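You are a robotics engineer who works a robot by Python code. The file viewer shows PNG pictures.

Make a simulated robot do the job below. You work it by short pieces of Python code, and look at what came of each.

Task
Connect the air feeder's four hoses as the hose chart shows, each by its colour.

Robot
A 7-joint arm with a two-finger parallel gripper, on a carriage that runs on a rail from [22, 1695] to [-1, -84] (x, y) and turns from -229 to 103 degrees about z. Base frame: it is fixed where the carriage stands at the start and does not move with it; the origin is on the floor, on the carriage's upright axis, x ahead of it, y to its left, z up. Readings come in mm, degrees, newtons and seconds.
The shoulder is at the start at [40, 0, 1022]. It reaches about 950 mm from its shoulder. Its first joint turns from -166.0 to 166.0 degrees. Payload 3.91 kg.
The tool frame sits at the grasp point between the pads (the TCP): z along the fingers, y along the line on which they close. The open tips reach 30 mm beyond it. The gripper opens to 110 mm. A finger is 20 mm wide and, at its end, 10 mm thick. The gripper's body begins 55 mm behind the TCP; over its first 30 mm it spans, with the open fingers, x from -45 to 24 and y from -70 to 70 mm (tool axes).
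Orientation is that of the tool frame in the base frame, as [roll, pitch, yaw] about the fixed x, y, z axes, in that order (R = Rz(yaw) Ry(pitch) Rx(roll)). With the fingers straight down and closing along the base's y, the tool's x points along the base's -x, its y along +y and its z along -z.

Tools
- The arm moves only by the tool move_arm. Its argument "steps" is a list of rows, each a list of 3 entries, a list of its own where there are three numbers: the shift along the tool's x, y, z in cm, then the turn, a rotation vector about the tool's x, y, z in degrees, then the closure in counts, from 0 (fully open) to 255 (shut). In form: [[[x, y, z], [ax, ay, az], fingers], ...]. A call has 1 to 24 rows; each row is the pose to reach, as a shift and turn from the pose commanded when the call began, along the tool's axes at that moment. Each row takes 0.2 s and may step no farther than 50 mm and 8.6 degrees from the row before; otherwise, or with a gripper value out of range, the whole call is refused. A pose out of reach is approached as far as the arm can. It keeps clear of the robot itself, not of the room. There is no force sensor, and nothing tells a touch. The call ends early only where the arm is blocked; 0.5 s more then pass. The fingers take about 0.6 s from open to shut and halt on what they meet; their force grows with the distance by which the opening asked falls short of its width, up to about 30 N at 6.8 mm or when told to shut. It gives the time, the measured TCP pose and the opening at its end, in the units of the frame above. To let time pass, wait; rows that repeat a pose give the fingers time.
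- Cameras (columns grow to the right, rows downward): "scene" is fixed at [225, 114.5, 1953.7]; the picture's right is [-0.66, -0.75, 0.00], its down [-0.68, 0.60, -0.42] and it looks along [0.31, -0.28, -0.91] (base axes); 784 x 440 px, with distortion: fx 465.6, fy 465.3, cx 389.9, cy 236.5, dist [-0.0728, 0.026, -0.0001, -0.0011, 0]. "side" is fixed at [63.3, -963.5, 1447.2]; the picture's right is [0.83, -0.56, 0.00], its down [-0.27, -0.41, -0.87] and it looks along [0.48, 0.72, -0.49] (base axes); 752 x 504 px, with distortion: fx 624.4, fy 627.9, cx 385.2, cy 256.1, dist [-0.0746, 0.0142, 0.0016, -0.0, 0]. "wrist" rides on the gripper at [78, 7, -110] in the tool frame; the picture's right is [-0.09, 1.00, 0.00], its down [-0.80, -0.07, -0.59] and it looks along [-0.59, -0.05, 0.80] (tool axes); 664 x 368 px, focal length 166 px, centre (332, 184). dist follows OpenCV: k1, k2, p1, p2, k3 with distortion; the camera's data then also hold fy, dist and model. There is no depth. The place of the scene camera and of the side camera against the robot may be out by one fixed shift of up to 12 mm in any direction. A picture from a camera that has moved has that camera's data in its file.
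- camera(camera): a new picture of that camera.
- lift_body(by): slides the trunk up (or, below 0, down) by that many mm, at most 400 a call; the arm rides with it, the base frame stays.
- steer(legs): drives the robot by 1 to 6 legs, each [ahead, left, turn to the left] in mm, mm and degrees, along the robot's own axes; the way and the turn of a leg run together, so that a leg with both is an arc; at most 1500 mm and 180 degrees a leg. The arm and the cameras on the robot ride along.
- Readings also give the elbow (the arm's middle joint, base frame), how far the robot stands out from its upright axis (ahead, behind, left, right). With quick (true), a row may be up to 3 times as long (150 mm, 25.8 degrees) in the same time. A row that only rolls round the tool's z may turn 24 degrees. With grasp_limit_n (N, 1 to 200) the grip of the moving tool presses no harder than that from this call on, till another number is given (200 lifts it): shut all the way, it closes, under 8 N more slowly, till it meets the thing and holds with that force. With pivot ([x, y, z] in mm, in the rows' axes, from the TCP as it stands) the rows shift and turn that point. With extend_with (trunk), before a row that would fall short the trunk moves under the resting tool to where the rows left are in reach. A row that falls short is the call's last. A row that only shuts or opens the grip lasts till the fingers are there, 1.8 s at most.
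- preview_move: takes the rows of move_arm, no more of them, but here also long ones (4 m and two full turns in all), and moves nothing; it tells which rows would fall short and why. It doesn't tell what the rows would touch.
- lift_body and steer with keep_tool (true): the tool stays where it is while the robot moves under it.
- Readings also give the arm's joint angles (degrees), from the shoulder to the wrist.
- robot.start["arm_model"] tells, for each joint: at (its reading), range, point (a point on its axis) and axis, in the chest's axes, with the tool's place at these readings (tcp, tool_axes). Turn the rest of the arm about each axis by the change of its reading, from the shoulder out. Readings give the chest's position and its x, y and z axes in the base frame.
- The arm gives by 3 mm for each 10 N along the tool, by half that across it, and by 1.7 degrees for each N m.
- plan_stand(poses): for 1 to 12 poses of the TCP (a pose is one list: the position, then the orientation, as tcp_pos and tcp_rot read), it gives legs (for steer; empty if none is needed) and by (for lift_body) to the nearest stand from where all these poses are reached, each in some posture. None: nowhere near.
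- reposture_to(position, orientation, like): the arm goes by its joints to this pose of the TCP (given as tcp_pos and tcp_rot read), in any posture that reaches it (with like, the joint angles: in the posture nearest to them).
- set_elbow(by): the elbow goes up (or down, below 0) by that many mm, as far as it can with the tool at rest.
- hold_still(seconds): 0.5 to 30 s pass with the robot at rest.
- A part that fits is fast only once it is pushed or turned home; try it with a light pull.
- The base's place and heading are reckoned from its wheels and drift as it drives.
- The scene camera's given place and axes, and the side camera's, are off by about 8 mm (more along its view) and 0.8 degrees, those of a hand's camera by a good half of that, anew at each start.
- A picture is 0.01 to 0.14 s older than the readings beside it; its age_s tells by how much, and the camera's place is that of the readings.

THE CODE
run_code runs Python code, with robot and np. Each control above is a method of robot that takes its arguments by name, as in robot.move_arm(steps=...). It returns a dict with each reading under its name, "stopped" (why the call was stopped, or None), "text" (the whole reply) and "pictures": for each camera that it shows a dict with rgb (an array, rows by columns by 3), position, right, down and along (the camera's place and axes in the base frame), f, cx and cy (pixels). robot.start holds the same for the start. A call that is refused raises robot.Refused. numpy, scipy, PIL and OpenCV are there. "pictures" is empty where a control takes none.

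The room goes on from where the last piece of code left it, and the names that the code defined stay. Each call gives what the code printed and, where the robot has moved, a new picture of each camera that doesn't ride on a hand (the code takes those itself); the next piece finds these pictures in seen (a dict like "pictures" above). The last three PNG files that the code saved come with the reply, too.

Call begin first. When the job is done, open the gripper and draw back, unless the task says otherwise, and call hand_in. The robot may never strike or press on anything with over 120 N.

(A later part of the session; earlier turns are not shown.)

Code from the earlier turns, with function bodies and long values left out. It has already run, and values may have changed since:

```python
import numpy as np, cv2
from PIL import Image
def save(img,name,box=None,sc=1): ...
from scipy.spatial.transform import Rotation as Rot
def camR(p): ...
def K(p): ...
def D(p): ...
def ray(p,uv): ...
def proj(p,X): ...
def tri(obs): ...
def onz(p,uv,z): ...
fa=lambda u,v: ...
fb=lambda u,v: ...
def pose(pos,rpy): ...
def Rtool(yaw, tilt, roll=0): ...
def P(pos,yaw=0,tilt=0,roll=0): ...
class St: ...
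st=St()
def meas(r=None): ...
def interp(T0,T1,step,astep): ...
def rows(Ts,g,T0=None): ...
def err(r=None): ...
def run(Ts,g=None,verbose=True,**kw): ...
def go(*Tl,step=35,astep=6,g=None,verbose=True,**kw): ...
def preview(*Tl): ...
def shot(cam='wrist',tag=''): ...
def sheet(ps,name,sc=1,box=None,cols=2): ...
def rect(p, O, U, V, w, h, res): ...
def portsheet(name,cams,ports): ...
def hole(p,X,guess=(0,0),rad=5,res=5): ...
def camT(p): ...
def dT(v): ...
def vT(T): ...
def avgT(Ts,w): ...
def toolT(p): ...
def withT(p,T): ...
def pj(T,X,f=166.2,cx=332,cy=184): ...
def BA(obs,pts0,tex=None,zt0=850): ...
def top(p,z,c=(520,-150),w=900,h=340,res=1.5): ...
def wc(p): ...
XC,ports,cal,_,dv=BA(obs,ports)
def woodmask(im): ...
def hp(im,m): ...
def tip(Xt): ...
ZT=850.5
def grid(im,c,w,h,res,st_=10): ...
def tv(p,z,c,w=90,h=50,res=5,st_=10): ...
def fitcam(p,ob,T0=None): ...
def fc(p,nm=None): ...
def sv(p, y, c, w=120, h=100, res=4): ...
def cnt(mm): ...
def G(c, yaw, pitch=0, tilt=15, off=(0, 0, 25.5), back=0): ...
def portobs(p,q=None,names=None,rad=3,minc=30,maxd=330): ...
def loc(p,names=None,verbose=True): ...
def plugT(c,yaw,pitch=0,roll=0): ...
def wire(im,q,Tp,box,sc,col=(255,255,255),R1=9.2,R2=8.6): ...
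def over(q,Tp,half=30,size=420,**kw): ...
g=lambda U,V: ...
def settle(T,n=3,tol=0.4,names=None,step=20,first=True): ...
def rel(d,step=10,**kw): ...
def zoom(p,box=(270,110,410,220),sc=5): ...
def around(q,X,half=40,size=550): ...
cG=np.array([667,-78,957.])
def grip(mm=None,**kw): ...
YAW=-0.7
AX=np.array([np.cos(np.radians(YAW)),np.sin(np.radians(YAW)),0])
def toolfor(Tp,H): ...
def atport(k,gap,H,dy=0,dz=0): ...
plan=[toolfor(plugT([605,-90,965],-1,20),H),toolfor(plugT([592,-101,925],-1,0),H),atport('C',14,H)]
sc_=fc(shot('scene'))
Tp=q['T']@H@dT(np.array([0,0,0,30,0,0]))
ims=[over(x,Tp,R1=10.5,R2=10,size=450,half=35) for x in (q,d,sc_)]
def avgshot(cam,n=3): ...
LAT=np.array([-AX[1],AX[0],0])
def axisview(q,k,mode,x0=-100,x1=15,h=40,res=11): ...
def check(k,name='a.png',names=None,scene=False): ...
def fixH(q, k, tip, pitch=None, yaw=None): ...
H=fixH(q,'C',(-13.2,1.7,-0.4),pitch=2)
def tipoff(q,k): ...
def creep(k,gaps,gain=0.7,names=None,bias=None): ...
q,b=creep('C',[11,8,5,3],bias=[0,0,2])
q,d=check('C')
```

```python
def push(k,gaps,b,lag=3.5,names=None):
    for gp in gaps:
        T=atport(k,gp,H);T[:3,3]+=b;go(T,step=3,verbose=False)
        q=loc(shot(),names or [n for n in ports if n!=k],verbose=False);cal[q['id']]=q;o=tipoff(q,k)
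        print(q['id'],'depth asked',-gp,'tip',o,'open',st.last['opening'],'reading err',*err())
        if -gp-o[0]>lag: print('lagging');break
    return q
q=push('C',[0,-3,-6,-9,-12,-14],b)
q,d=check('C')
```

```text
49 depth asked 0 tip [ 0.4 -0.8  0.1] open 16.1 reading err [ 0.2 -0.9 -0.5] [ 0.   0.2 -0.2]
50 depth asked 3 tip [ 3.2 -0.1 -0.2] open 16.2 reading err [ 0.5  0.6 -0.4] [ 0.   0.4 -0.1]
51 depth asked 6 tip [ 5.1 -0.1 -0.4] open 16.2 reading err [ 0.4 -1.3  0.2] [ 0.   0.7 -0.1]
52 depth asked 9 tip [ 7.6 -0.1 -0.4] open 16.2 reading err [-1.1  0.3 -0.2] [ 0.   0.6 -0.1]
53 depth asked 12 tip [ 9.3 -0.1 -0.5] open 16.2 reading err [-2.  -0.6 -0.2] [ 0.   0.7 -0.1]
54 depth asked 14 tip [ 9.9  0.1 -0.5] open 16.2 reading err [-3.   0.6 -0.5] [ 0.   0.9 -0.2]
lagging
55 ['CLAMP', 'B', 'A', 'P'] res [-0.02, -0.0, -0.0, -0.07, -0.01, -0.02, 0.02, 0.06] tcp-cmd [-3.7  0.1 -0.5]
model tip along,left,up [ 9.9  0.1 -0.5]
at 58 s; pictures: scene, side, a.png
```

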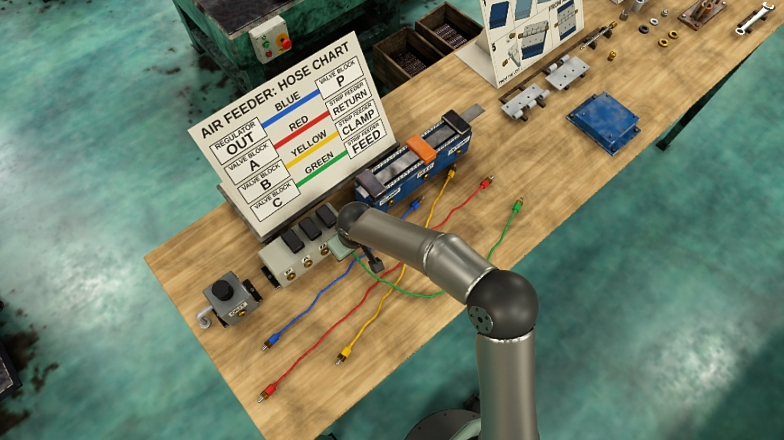

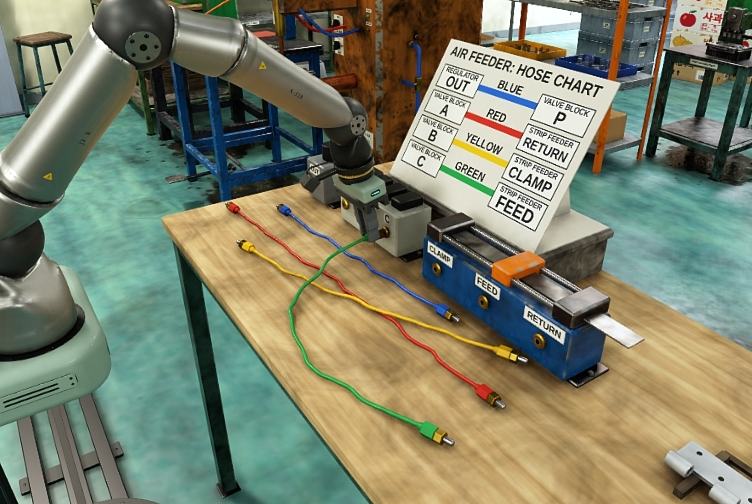

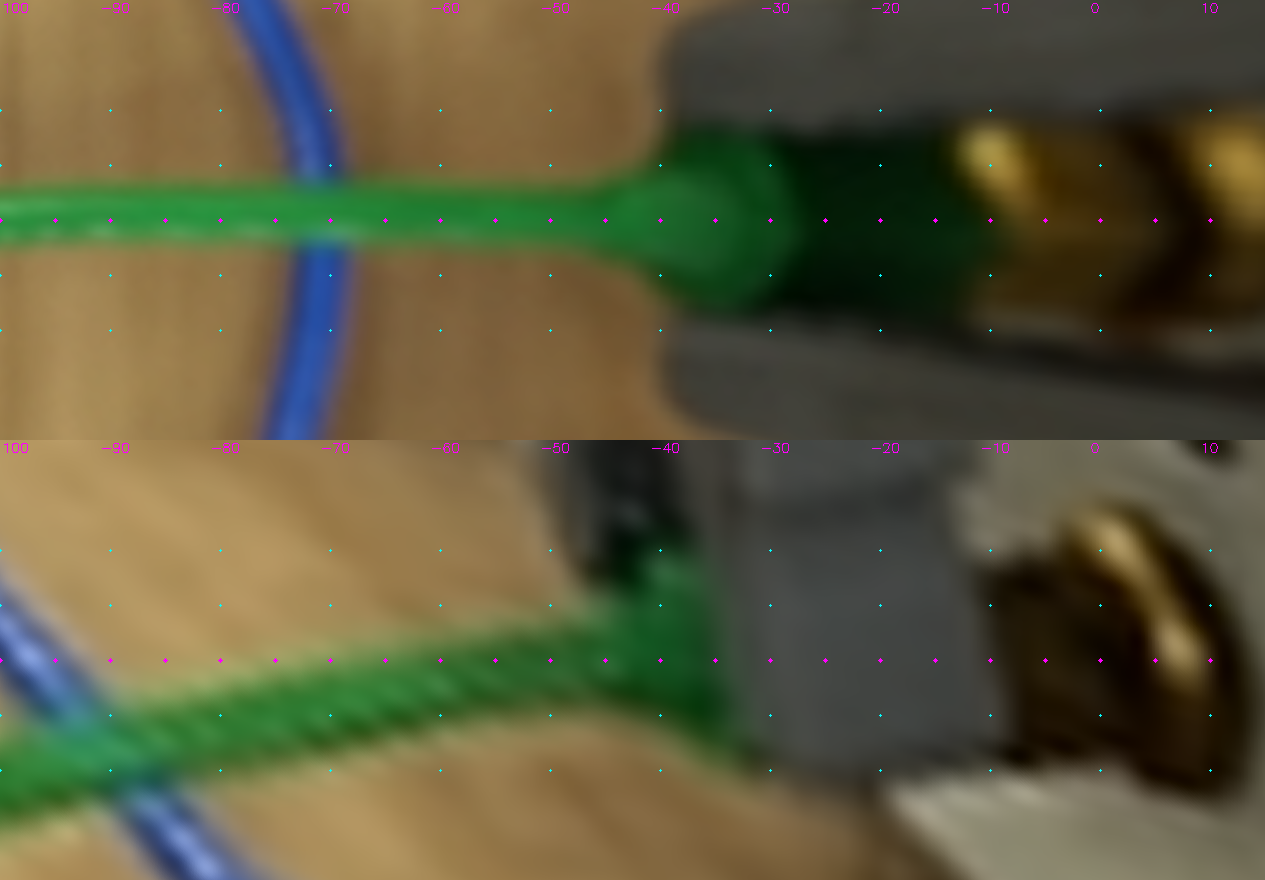

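```python
q0=q
q=push('C',[-15.5,-17,-18.5],b,lag=6.5)
q,d=check('C')
Image.fromarray(np.hstack([zoom(q0,(300,140,380,210),8),zoom(q,(300,140,380,210),8)])).save('b.png')
```

```text
57 depth asked 15.5 tip [10.5 -0.  -0.4] open 16.2 reading err [-4.3  0.2  0.7] [-0.1  1.1 -0.1]
58 depth asked 17 tip [11.1 -0.1 -0.4] open 16.2 reading err [-6.3 -0.6 -0.1] [ 0.   1.2 -0.1]
59 depth asked 18.5 tip [11.2 -0.1 -0.5] open 16.2 reading err [-7.7 -0.5  0. ] [ 0.1  1.2 -0.1]
lagging
60 ['CLAMP', 'B', 'A', 'P'] res [-0.02, -0.02, 0.05, -0.04, -0.06, -0.03, 0.03, 0.06] tcp-cmd [-6.8 -0.1 -0.2]
model tip along,left,up [11.2 -0.1 -0.4]
at 59 s; pictures: scene, side, a.png, b.png
```

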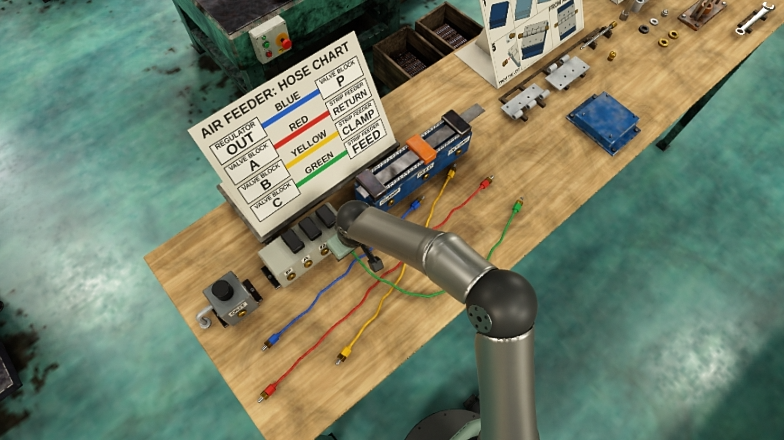

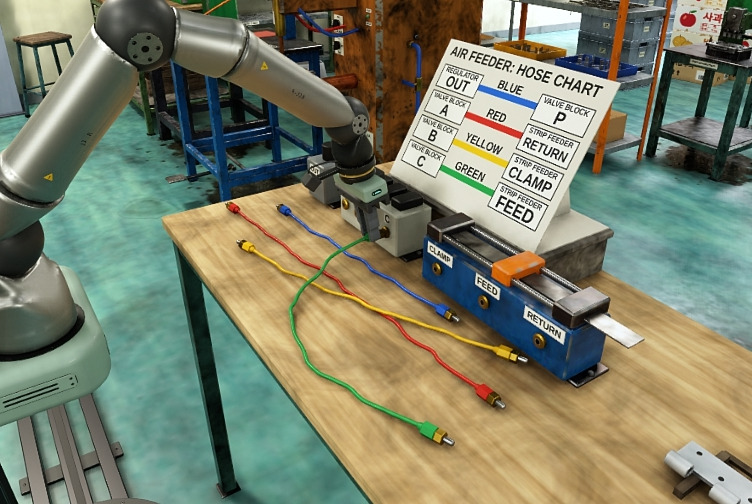

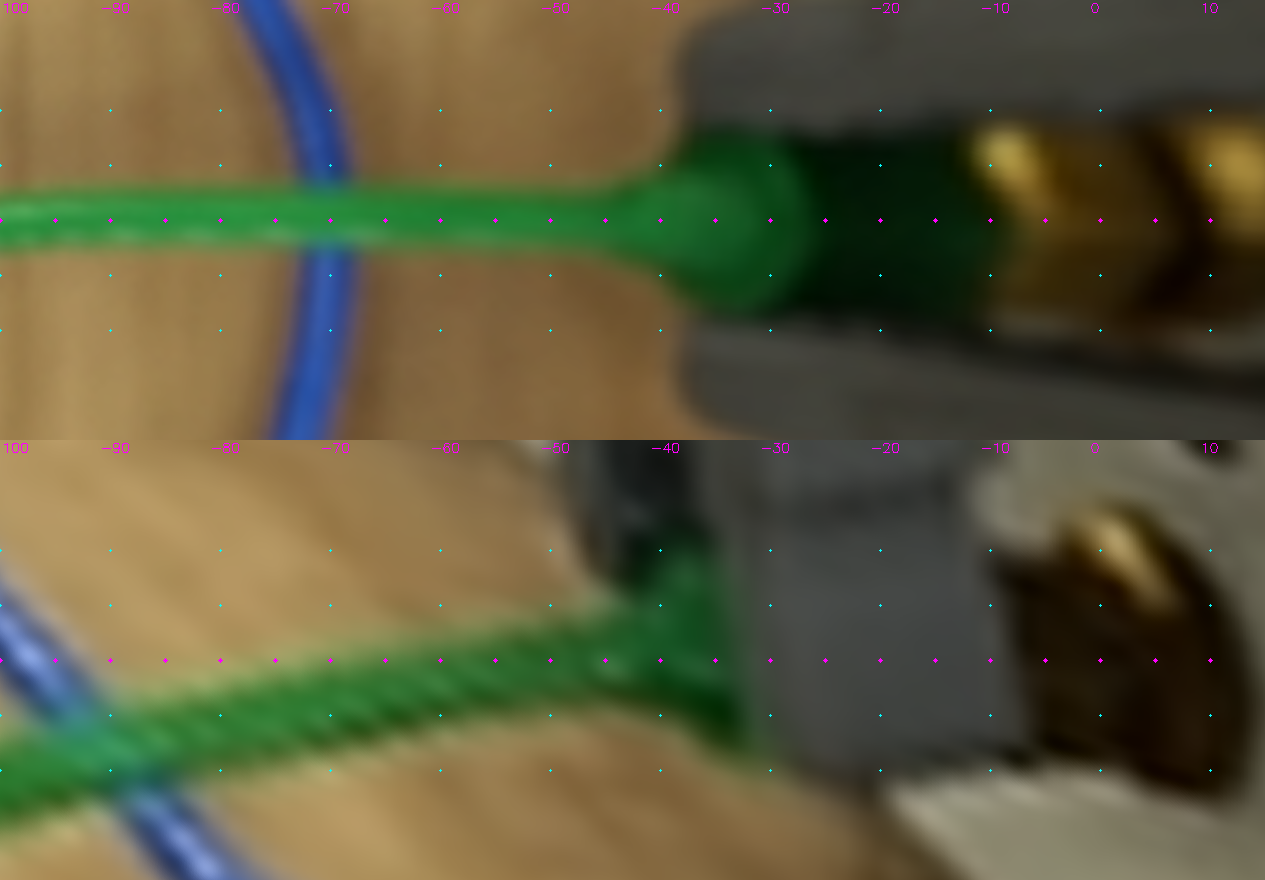

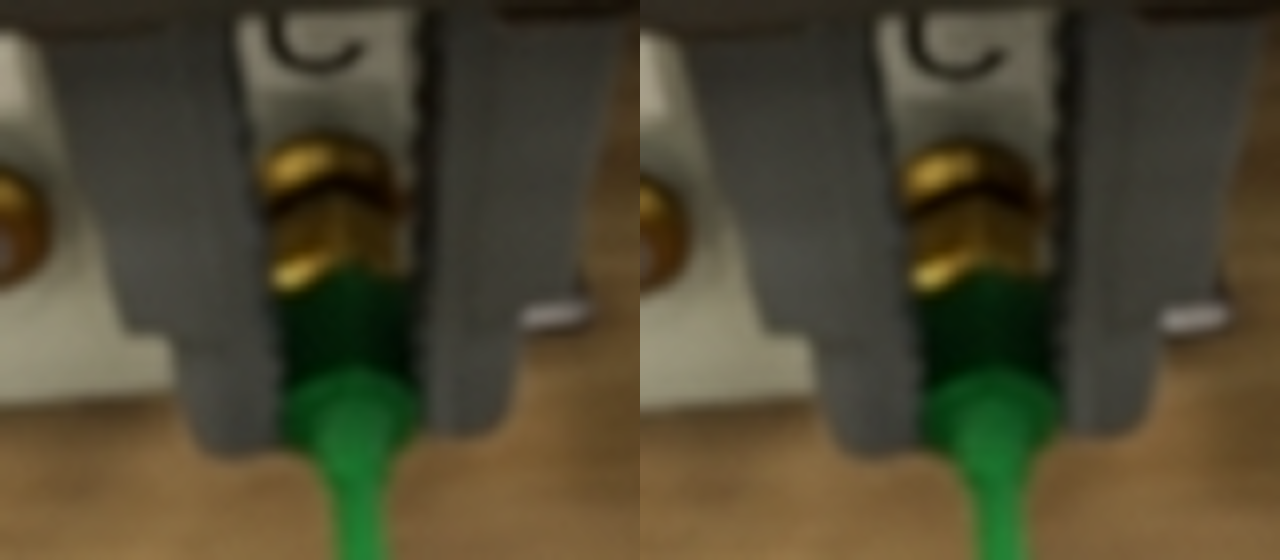

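```python
q=push('C',[-14,-11.5,-10,-8.5,-7.5,-11],b,lag=20)
```

```text
62 depth asked 14 tip [11.4 -0.1 -0.4] open 16.2 reading err [-3.3 -0.6 -0.3] [ 0.   0.8 -0.1]
63 depth asked 11.5 tip [11.3 -0.1 -0.4] open 16.2 reading err [-0.6  0.2 -0.9] [ 0.   0.4 -0.1]
64 depth asked 10 tip [11.3 -0.1 -0.4] open 16.2 reading err [ 0.8  0.1 -1. ] [ 0.   0.2 -0.2]
65 depth asked 8.5 tip [11.3 -0.1 -0.4] open 16.2 reading err [ 2.2  0.2 -1.1] [ 0.   0.  -0.2]
66 depth asked 7.5 tip [ 9.4 -0.  -0.2] open 16.2 reading err [ 2.1  0.  -1.3] [-0.1 -0.1 -0.3]
67 depth asked 11 tip [ 9.2 -0.  -0.3] open 16.2 reading err [-1.4 -0.  -1. ] [-0.1  0.2 -0.2]
at 62 s; pictures: scene, side
```

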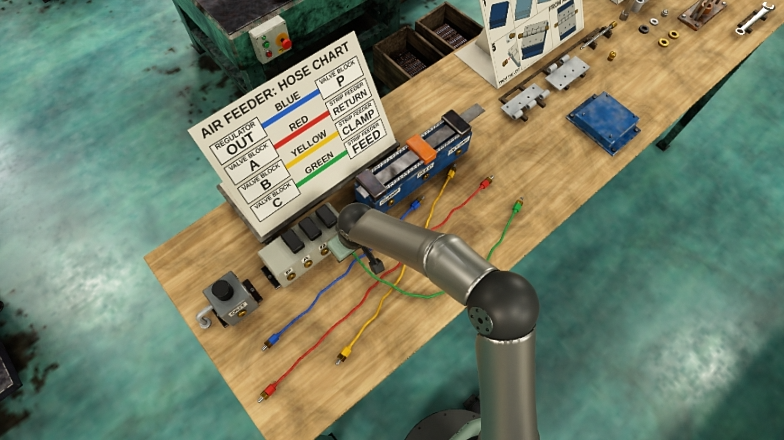

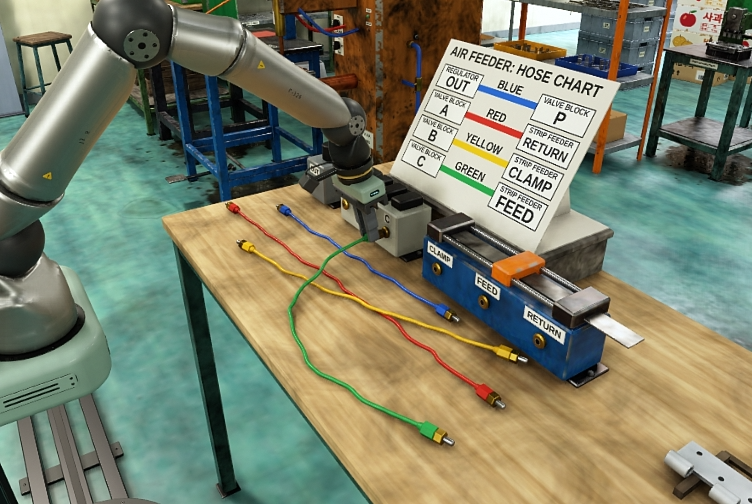

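```python
q=push('C',[-12,-13,-14,-15,-16,-17,-18,-19,-20,-21],b,lag=9.2)
q1=q
q=push('C',[-16,-12],b,lag=20)
Image.fromarray(np.hstack([zoom(x,(310,140,370,210),7) for x in (q0,q1,q)])).save('b.png')
```

```text
68 depth asked 12 tip [ 9.2 -0.  -0.3] open 16.2 reading err [-2.3 -0.  -0.8] [-0.1  0.5 -0.2]
69 depth asked 13 tip [ 9.3  0.  -0.3] open 16.2 reading err [-3.1  0.1 -0.8] [-0.1  0.6 -0.3]
70 depth asked 14 tip [ 9.8 -0.  -0.2] open 16.2 reading err [-2.9 -0.6  0.1] [-0.1  0.8 -0.2]
71 depth asked 15 tip [10.3 -0.1 -0.2] open 16.2 reading err [-4.6 -1.2 -0.7] [ 0.   0.9 -0.2]
72 depth asked 16 tip [10.4 -0.  -0.2] open 16.2 reading err [-5.5 -1.1 -0.6] [-0.2  1.1 -0.3]
73 depth asked 17 tip [11.5  0.2 -0.7] open 16.2 reading err [-4.1 -0.1  0.1] [ 0.   1.2 -0.1]
74 depth asked 18 tip [11.7  0.2 -0.5] open 16.2 reading err [-4.6  0.   0.2] [-0.1  1.5 -0.2]
75 depth asked 19 tip [13.6  0.1 -0.4] open 16.2 reading err [-4.8  0.6  1. ] [ 0.   1.1 -0.3]
76 depth asked 20 tip [14.7 -0.  -0.3] open 16.2 reading err [-4.9 -0.   0.1] [ 0.   1.  -0.3]
77 depth asked 21 tip [15.4  0.1 -0.3] open 16.2 reading err [-5.5  0.9 -2.4] [ 0.   1.1 -0.2]
78 depth asked 16 tip [15.4  0.1 -0.2] open 16.2 reading err [-0.7  0.7 -2.6] [-0.1  0.7 -0.2]
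79 depth asked 12 tip [15.3  0.1 -0. ] open 16.2 reading err [ 3.8 -0.1 -1. ] [-0.2 -0.1 -0.3]
at 68 s; pictures: scene, side, b.png
```

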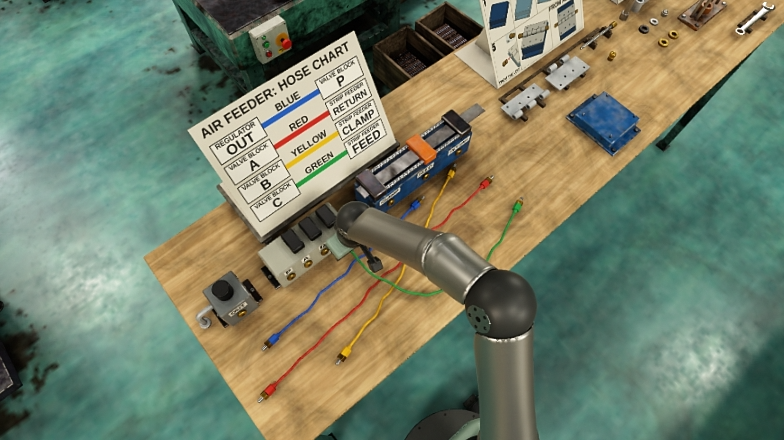

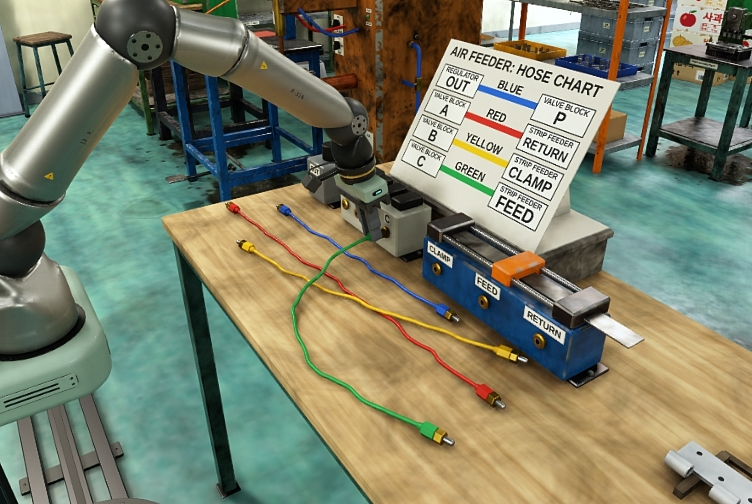

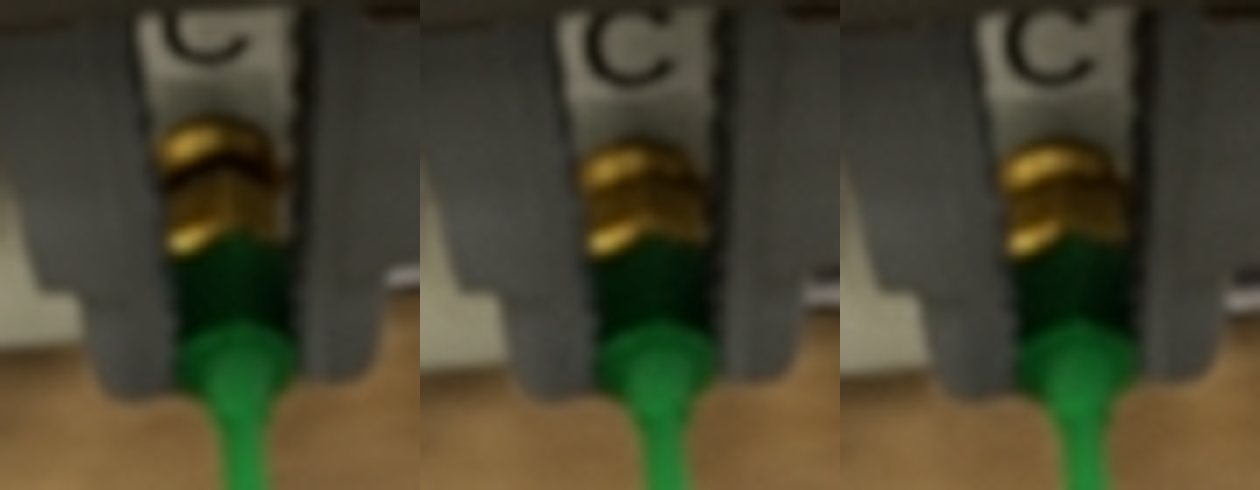

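```python
q=push('C',[-18,-21,-22,-23,-24,-25],b,lag=8.5)
q2=q
dep=tipoff(q,'C')[0]
q=push('C',[-dep-3,-dep,-dep+2,-dep],b,lag=20)
Image.fromarray(np.hstack([zoom(x,(310,140,370,210),7) for x in (q1,q2,q)])).save('b.png')
```

```text
80 depth asked 18 tip [15.3  0.1 -0.1] open 16.2 reading err [-1.9 -0.2 -0.5] [ 0.   0.6 -0.2]
81 depth asked 21 tip [15.3  0.1 -0.1] open 16.2 reading err [-5.3  0.4  0.9] [-0.1  1.  -0.2]
82 depth asked 22 tip [15.3  0.1 -0.1] open 16.2 reading err [-6.2  0.4  1. ] [-0.1  1.1 -0.3]
83 depth asked 23 tip [15.4  0.1 -0.2] open 16.2 reading err [-7.1  0.4  1. ] [ 0.   1.2 -0.3]
84 depth asked 24 tip [15.8  0.2 -0.7] open 16.2 reading err [-7.9  0.3  1. ] [ 0.   1.6 -0.2]
85 depth asked 25 tip [15.9  0.3 -1. ] open 16.2 reading err [-8.  -0.3 -0.3] [ 0.   1.8 -0.2]
lagging
86 depth asked 18.907208775428714 tip [15.6  0.1 -0.7] open 16.1 reading err [-2.  -0.2 -0.6] [ 0.   1.3 -0.2]
87 depth asked 15.907208775428712 tip [15.6  0.1 -0.5] open 16.1 reading err [ 0.7 -0.2 -0.8] [-0.2  0.8 -0.1]
88 depth asked 13.907208775428712 tip [15.6  0.2 -0.3] open 16.1 reading err [ 2.3 -0.1  0.4] [ 0.   0.3 -0.1]
89 depth asked 15.907208775428712 tip [15.6  0.2 -0.3] open 16.1 reading err [ 0.4 -0.2  0.5] [ 0.   0.6 -0.2]
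at 72 s; pictures: scene, side, b.png
```

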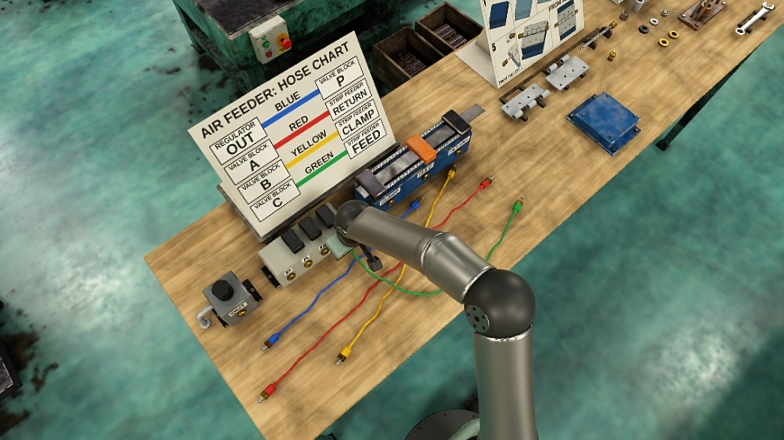

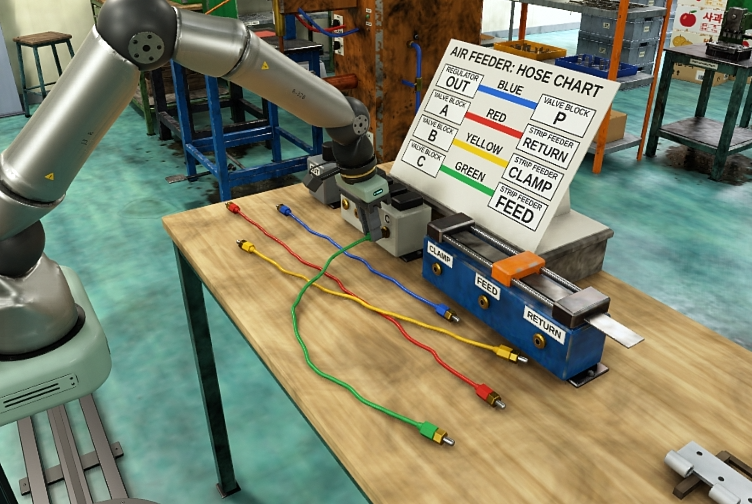

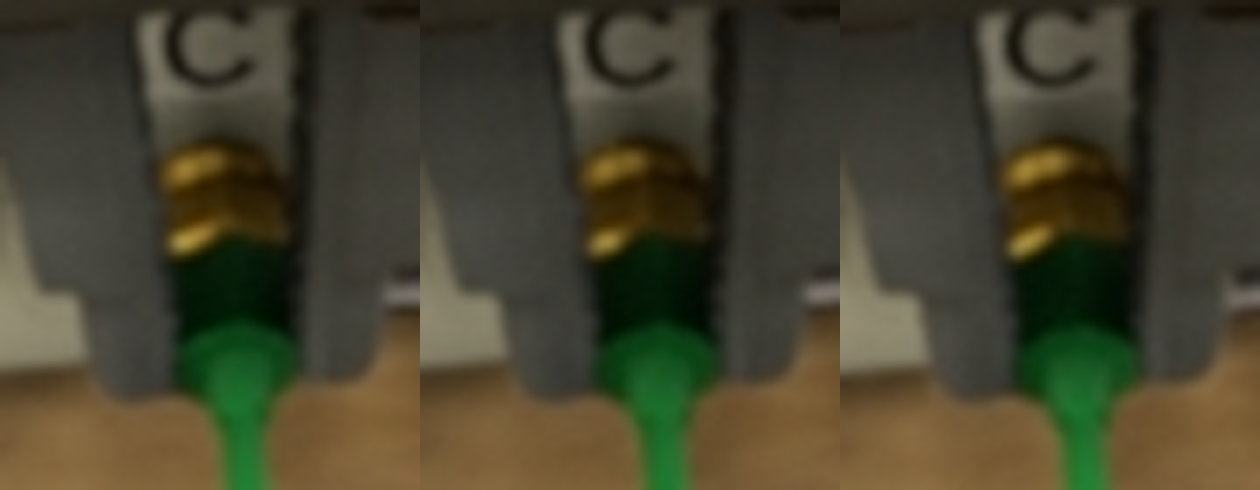

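```python
grip(32)
rel(-45*st.T[:3,2],step=12)
d=fc(avgshot('side'))
go(P([640,-135,1010],60,10),astep=8)
q=loc(avgshot('wrist',2),['CLAMP','B','A','P']);cal[q['id']]=q
Image.fromarray(np.vstack([axisview(q,'C','y'),axisview(d,'C','z')])).save('a.png')
save(q['rgb'][::-1,::-1],'b.png',None,2)
```

```text
t 72.7 pos [621.1, -102.2, 930.3] err [2.4 0.2 1.3] [-0.  -0.2 -0.1] open 32.1 q [34.0, 36.6, 32.4, 95.4, -25.4, 42.0, 9.2]
t 74.0 pos [609.6, -101.2, 974.2] err [1.  1.1 1.4] [-0.  -0.2 -0.1] open 32.1 q [36.0, 32.0, 34.5, 95.3, -22.2, 46.2, 6.9]
t 76.0 pos [640.4, -134.8, 1010.7] err [0.4 0.2 0.7] [0.1 0.2 0.1] open 32.1 q [44.8, 46.0, 51.6, 74.1, -26.8, 70.6, -56.5]
91 [] res [] tcp-cmd [ 0.3 -0.   0.8]
at 76 s; pictures: scene, side, a.png, b.png
```

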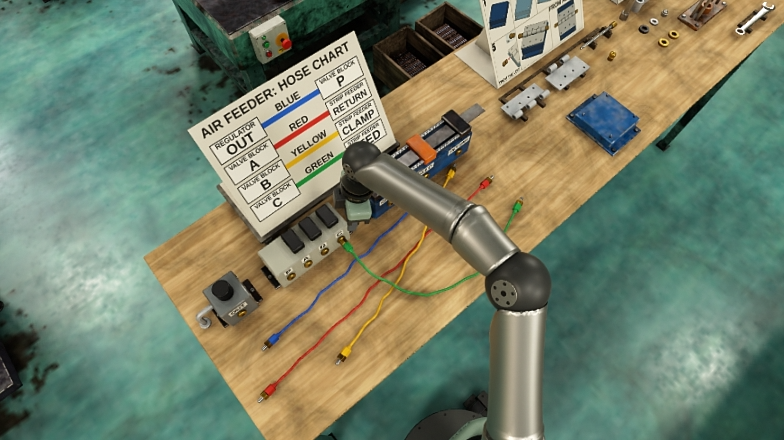

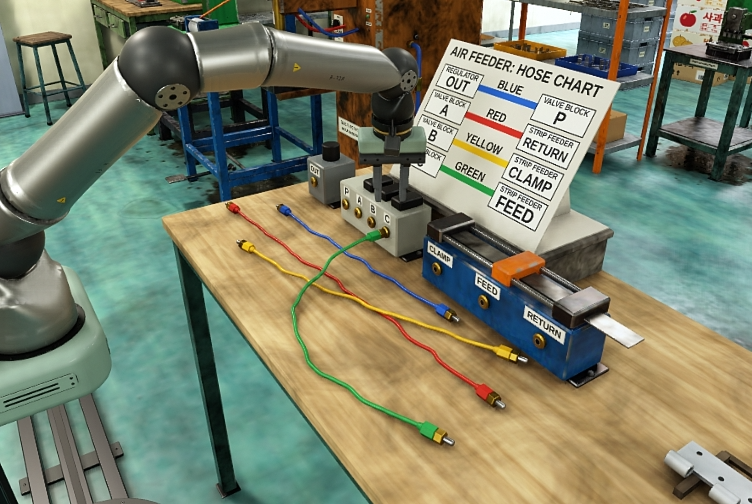

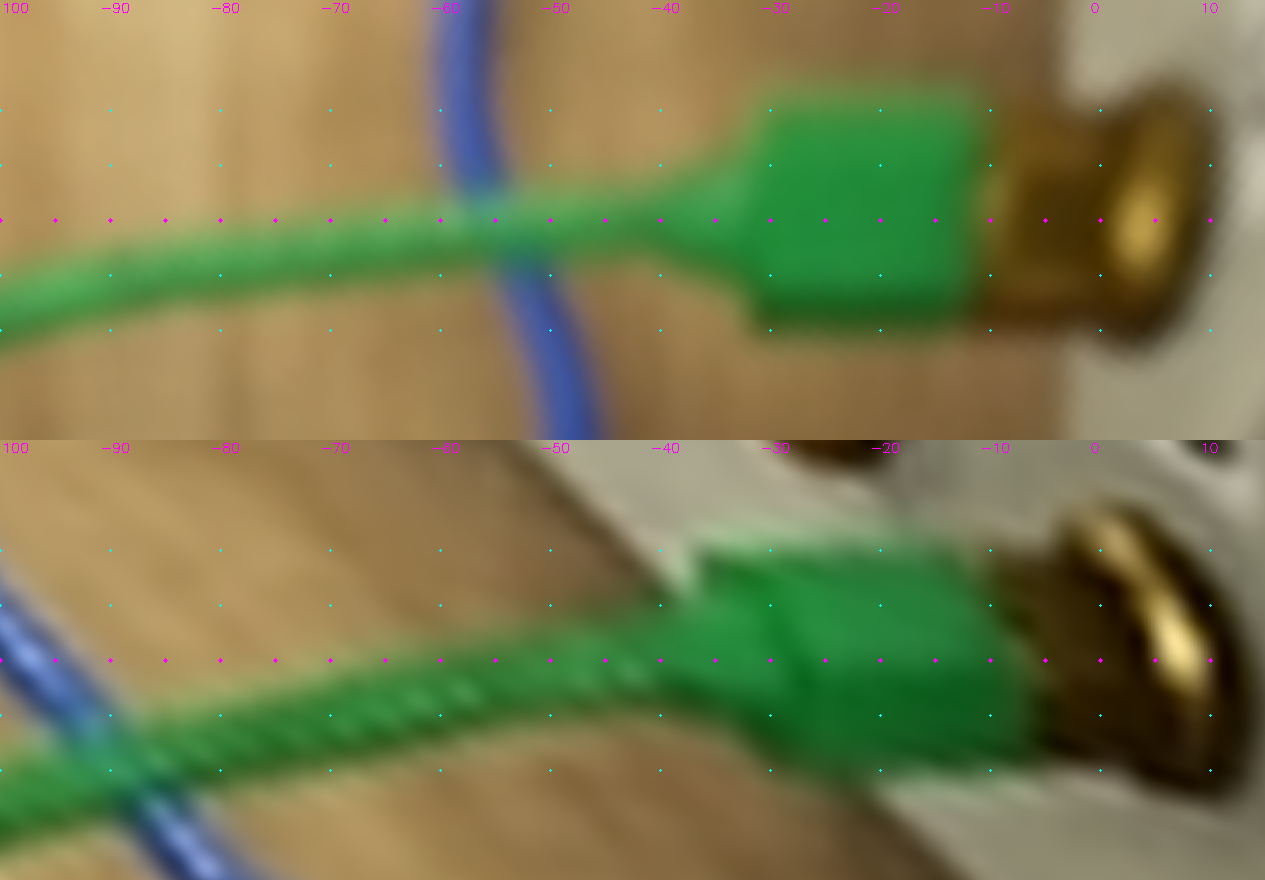

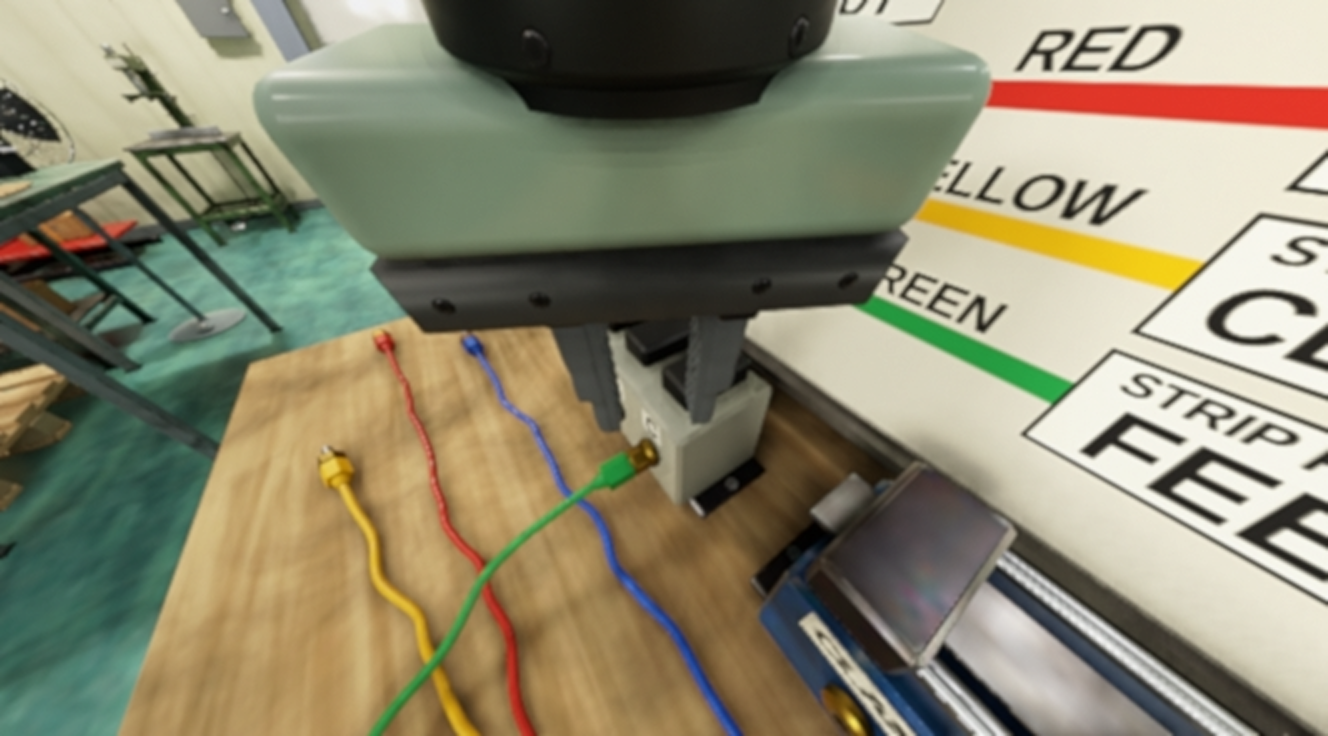

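```python
ZA=ZT+9.3
def offfor(tilt,clear=1.0,fwd=0):
    t=np.radians(tilt);h=30*np.cos(t)+10*np.sin(t)+clear-9.3
    z=h/np.cos(t)
    return np.array([0,0,z])+fwd*np.array([-np.cos(t),0,np.sin(t)])
def TG(c,yaw,tilt=15,back=0,up=0,fwd=1.0):
    T=G([c[0],c[1],ZA+up],yaw,0,tilt,offfor(tilt,fwd=fwd),back);return T
def Hstd(tilt,fwd=1.0): return np.linalg.inv(TG((0,0),0,tilt,fwd=fwd))@plugT([0,0,ZA],0)
go(P([560,-200,1030],20,15),g=cnt(44),astep=8)
for tl in (15,18,20):
    print(tl,preview(P([540,-440,1000],-40,15),TG((544.5,-508.5),-87,tl,up=45),TG((544.5,-508.5),-87,tl),atport('RETURN',20,Hstd(tl),dz=30),atport('RETURN',-26,Hstd(tl))))
r=robot.set_elbow(by=80);print(r['text']);st.last=r
def mapview(p,name='a.png',z=854):
    c=(520,-130);w,h,res=940,380,1.5
    im=np.ascontiguousarray(top(p,z,c,w,h,res))
    for y in range(-600,341,50):
        u=int((c[1]+w/2-y)*res);cv2.putText(im,str(y),(u-14,12),0,.4,(255,0,255))
        for x in range(350,701,50): cv2.circle(im,(u,int((c[0]+h/2-x)*res)),2,(255,255,255),-1)
    for x in range(350,701,50): cv2.putText(im,str(x),(1,int((c[0]+h/2-x)*res)+4),0,.4,(255,0,255))
    if name: Image.fromarray(im).save(name)
    return im
Image.fromarray(np.vstack([mapview(fc(shot('scene')),None),mapview(fc(shot('side')),None)])).save('a.png')
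```

```text
t 77.7 pos [559.6, -200.1, 1030.3] err [-0.4 -0.1  0.3] [-0.1 -0.1 -0. ] open 44.0 q [60.2, 29.6, 48.5, 94.8, -15.8, 52.9, -29.7]
15 every row is in reach
18 every row is in reach
20 every row is in reach
t: 78.8
tcp_pos: [559.6, -200.1, 1030.1]
tcp_rot: [-179.8, 15.1, -159.9]
opening: 44.0
joint angles: [44.3, 24.2, 25.7, 94.7, -0.5, 51.7, -41.6]
elbow: [183.1, -116.8, 1352.1]
out of reach, approached as far as the arm can: row 1
trunk travel left (down, up): [-467.0, 123.0]
robot x, y, heading: [0.8, 0.0, -0.2]
stands out: [592.0, 209.0, 1907.0, 296.0]
chest position: [-1.0, 0.7, 1020.8]
chest axes: [[1.0, 0.0, 0.0], [0.0, 1.0, 0.0001], [0.0, -0.0001, 1.0]]
at 79 s; pictures: scene, side, a.png
```

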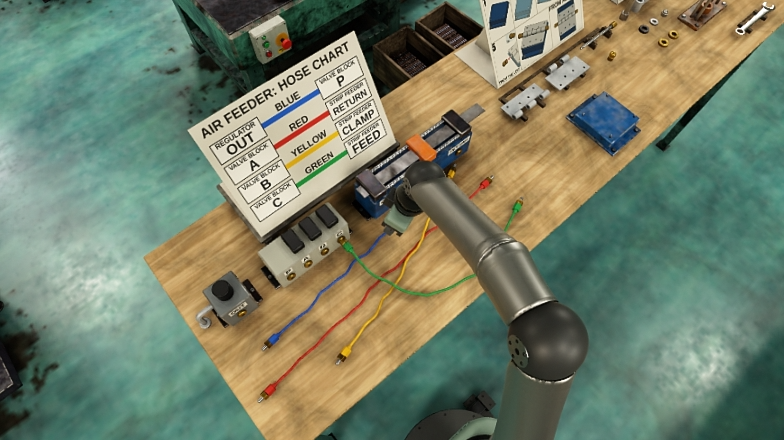

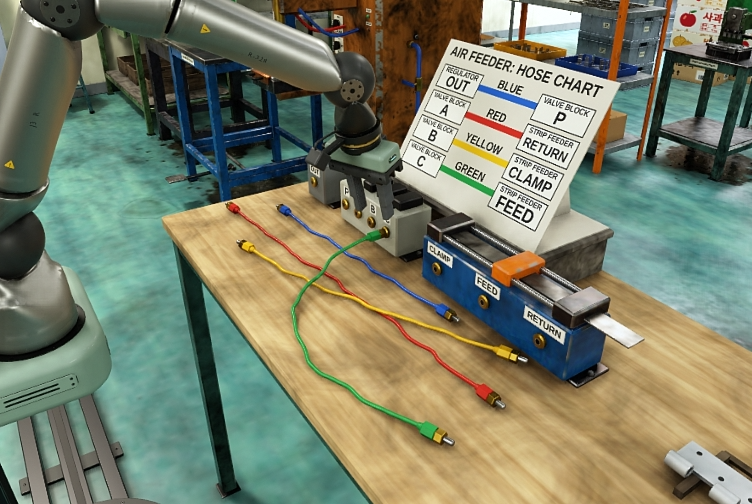

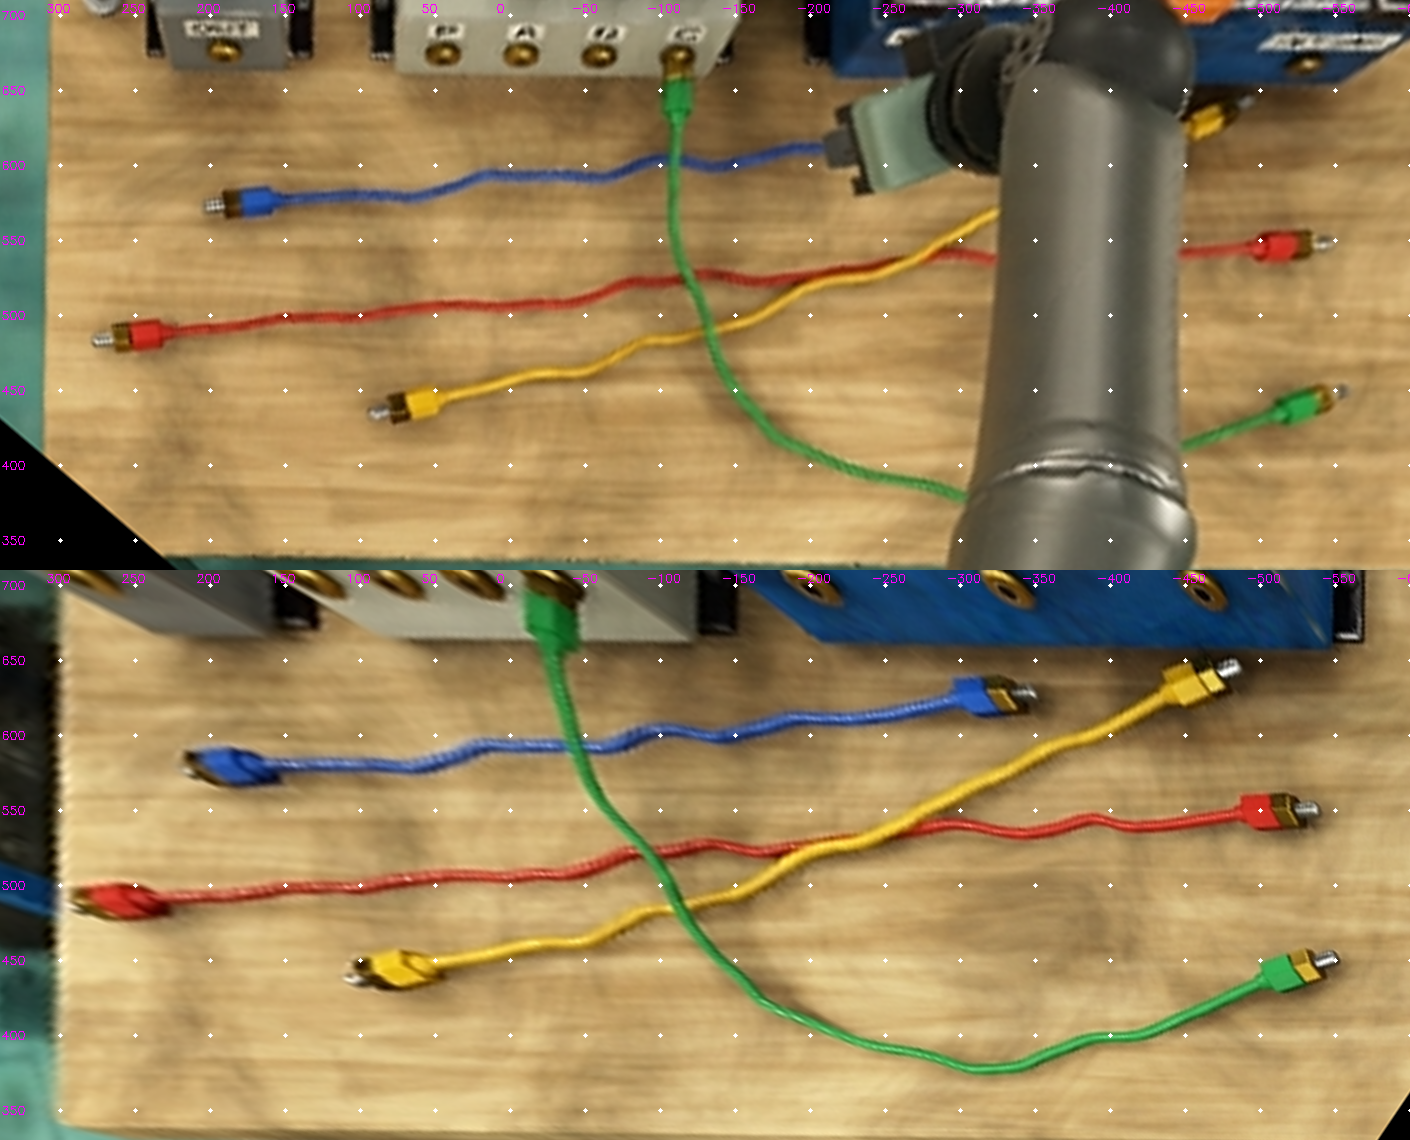

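```python
def plugview(q,c,yaw,z=None,res=9,x0=-50,x1=50,h=44):
    a=np.array([np.cos(np.radians(yaw)),np.sin(np.radians(yaw)),0]);l=np.array([-a[1],a[0],0])
    O=np.array([c[0],c[1],z or ZA])+a*(x0+x1)/2
    im=np.ascontiguousarray(rect(q,O,a,-l,x1-x0,h,res));v=int(h/2*res)
    for x in range(x0,x1,5):
        u=int((x-x0)*res)
        for dv in(-20,-10,-5,0,5,10,20):
            if dv==0 or x%10==0: cv2.circle(im,(u,v+dv*res),2 if dv==0 else 1,(255,0,255) if dv==0 else (0,255,255),-1)
        if x%10==0: cv2.putText(im,str(x),(u-10,12),0,.45,(255,0,255))
    return im
def hover(c,yaw,tilt,up=30,via=(),op=44):
    T=TG(c,yaw,tilt,up=up);print(preview(*via,T))
    go(*via,T,astep=8,g=cnt(op))
    q=loc(avgshot('wrist',2));cal[q['id']]=q
    Image.fromarray(np.vstack([plugview(q,c,yaw),plugview(fc(shot('side')),c,yaw)])).save('a.png');return q
c=(544.5,-508.5);yw=-87;tl=17
q=hover(c,yw,tl,via=[P([530,-420,1010],-40,15),TG(c,yw,tl,up=90)])
```

```text
every row is in reach
t 82.5 pos [547.4, -497.8, 912.2] err [ 3.3  2.6 -0.9] [ 0.2 -0.1 -0.2] open 44.0 q [34.1, 53.3, -13.8, 61.6, -1.0, 54.0, 46.2]
94 ['RETURN'] res [0.02, -0.02] tcp-cmd [ 2.9  2.8 -0.9]
at 82 s; pictures: scene, side, a.png
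```

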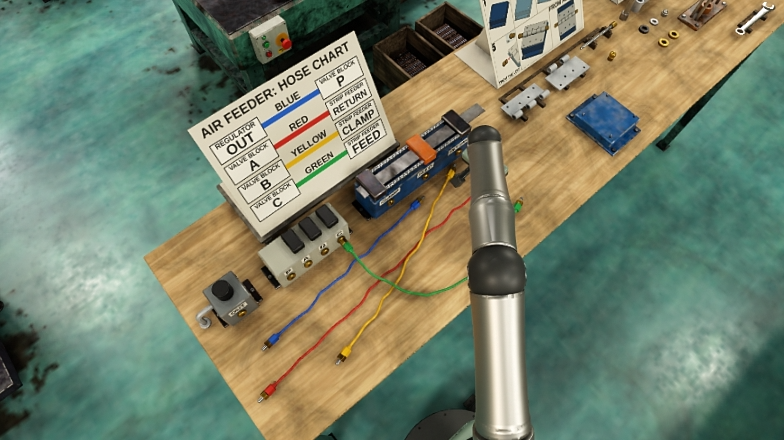

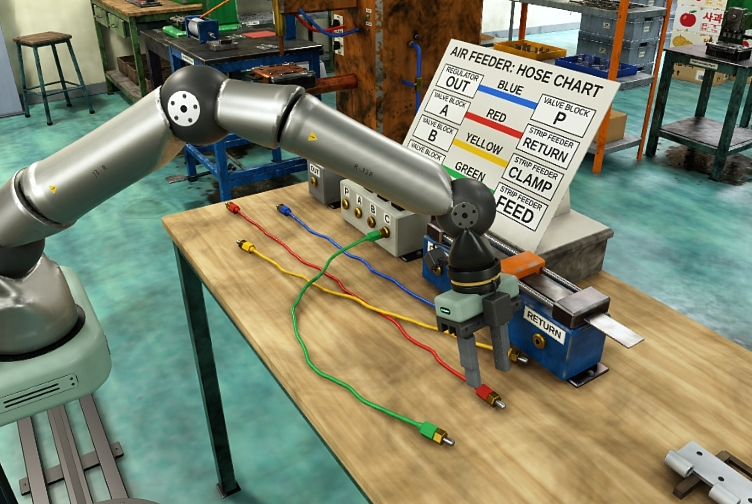

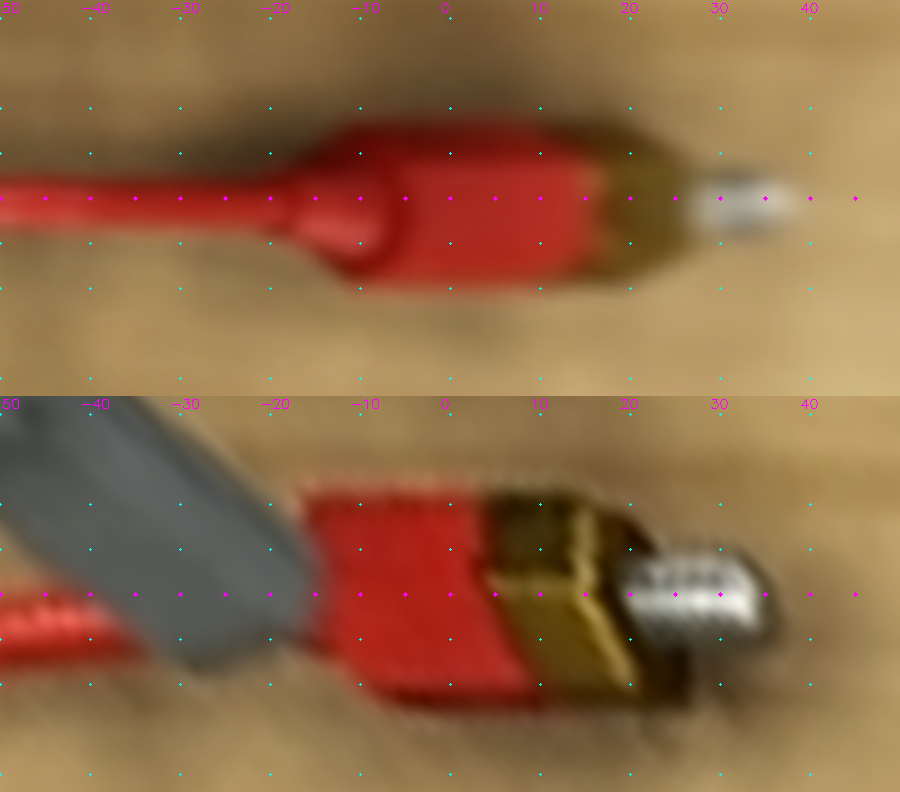

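```python
def descend(c,yaw,tilt,q,ups=(15,5,0),op=36):
    b=st.T[:3,3]-q['T'][:3,3];b=b*0.7
    for u in ups:
        T=TG(c,yaw,tilt,up=u);Tc=T.copy();Tc[:3,3]+=b;go(Tc,step=8,verbose=False,g=cnt(op))
        q=loc(shot(),verbose=False);e=q['T'][:3,3]-T[:3,3];print('up',u,'off',e,'bias',b);b=b-0.7*e
    if np.abs(e[:2]).max()>1.5 or abs(e[2])>0.7:
        Tc=T.copy();Tc[:3,3]+=b;go(Tc,verbose=False);q=loc(shot(),verbose=False);print('off',q['T'][:3,3]-T[:3,3])
    return q
def pick(c,yaw,tilt,q):
    global H
    q=descend(c,yaw,tilt,q);a=zoom(q,(290,120,390,210),5)
    grip(25,verbose=False);grip()
    q=loc(shot(),verbose=False);d=fc(shot('side'))
    Tp=plugT([c[0],c[1],ZA],yaw);H=np.linalg.inv(q['T'])@Tp;H[1,3]=0;H[:3,:3]=Hstd(tilt)[:3,:3];print('H',H[:3,3])
    b_=zoom(q,(290,120,390,210),5);s1=around(d,Tp[:3,3],size=450)
    rel([0,0,25],step=8)
    q=loc(shot(),verbose=False);d=fc(shot('side'))
    Image.fromarray(np.vstack([np.hstack([a,b_,zoom(q,(290,120,390,210),5)]),np.hstack([np.zeros((450,600,3),'u1'),s1,around(d,Tp[:3,3]+[0,0,25],size=450)])])).save('a.png')
    return q
q=pick(c,yw,tl,q)
```

```text
up 15 off [-0.1 -0.6  0.4] bias [-2.1 -2.   0.6]
up 5 off [-1.1 -0.3 -0.2] bias [-2.  -1.6  0.3]
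up 0 off [-0.7 -0.7  0.4] bias [-1.2 -1.4  0.5]
t 85.9 pos [542.1, -502.5, 883.8] err [-0.8 -0.7  0.2] [ 0.2 -0.1 -0.1] open 18.2 q [34.5, 55.1, -13.8, 63.0, -0.8, 50.8, 46.2]
H [-0.3  0.  24.9]
t 87.0 pos [543.5, -502.5, 908.0] err [ 0.6 -0.7 -0.6] [ 0.2 -0.1 -0.2] open 18.2 q [34.5, 53.5, -13.9, 61.8, -0.8, 53.5, 45.8]
at 87 s; pictures: scene, side, a.png
```

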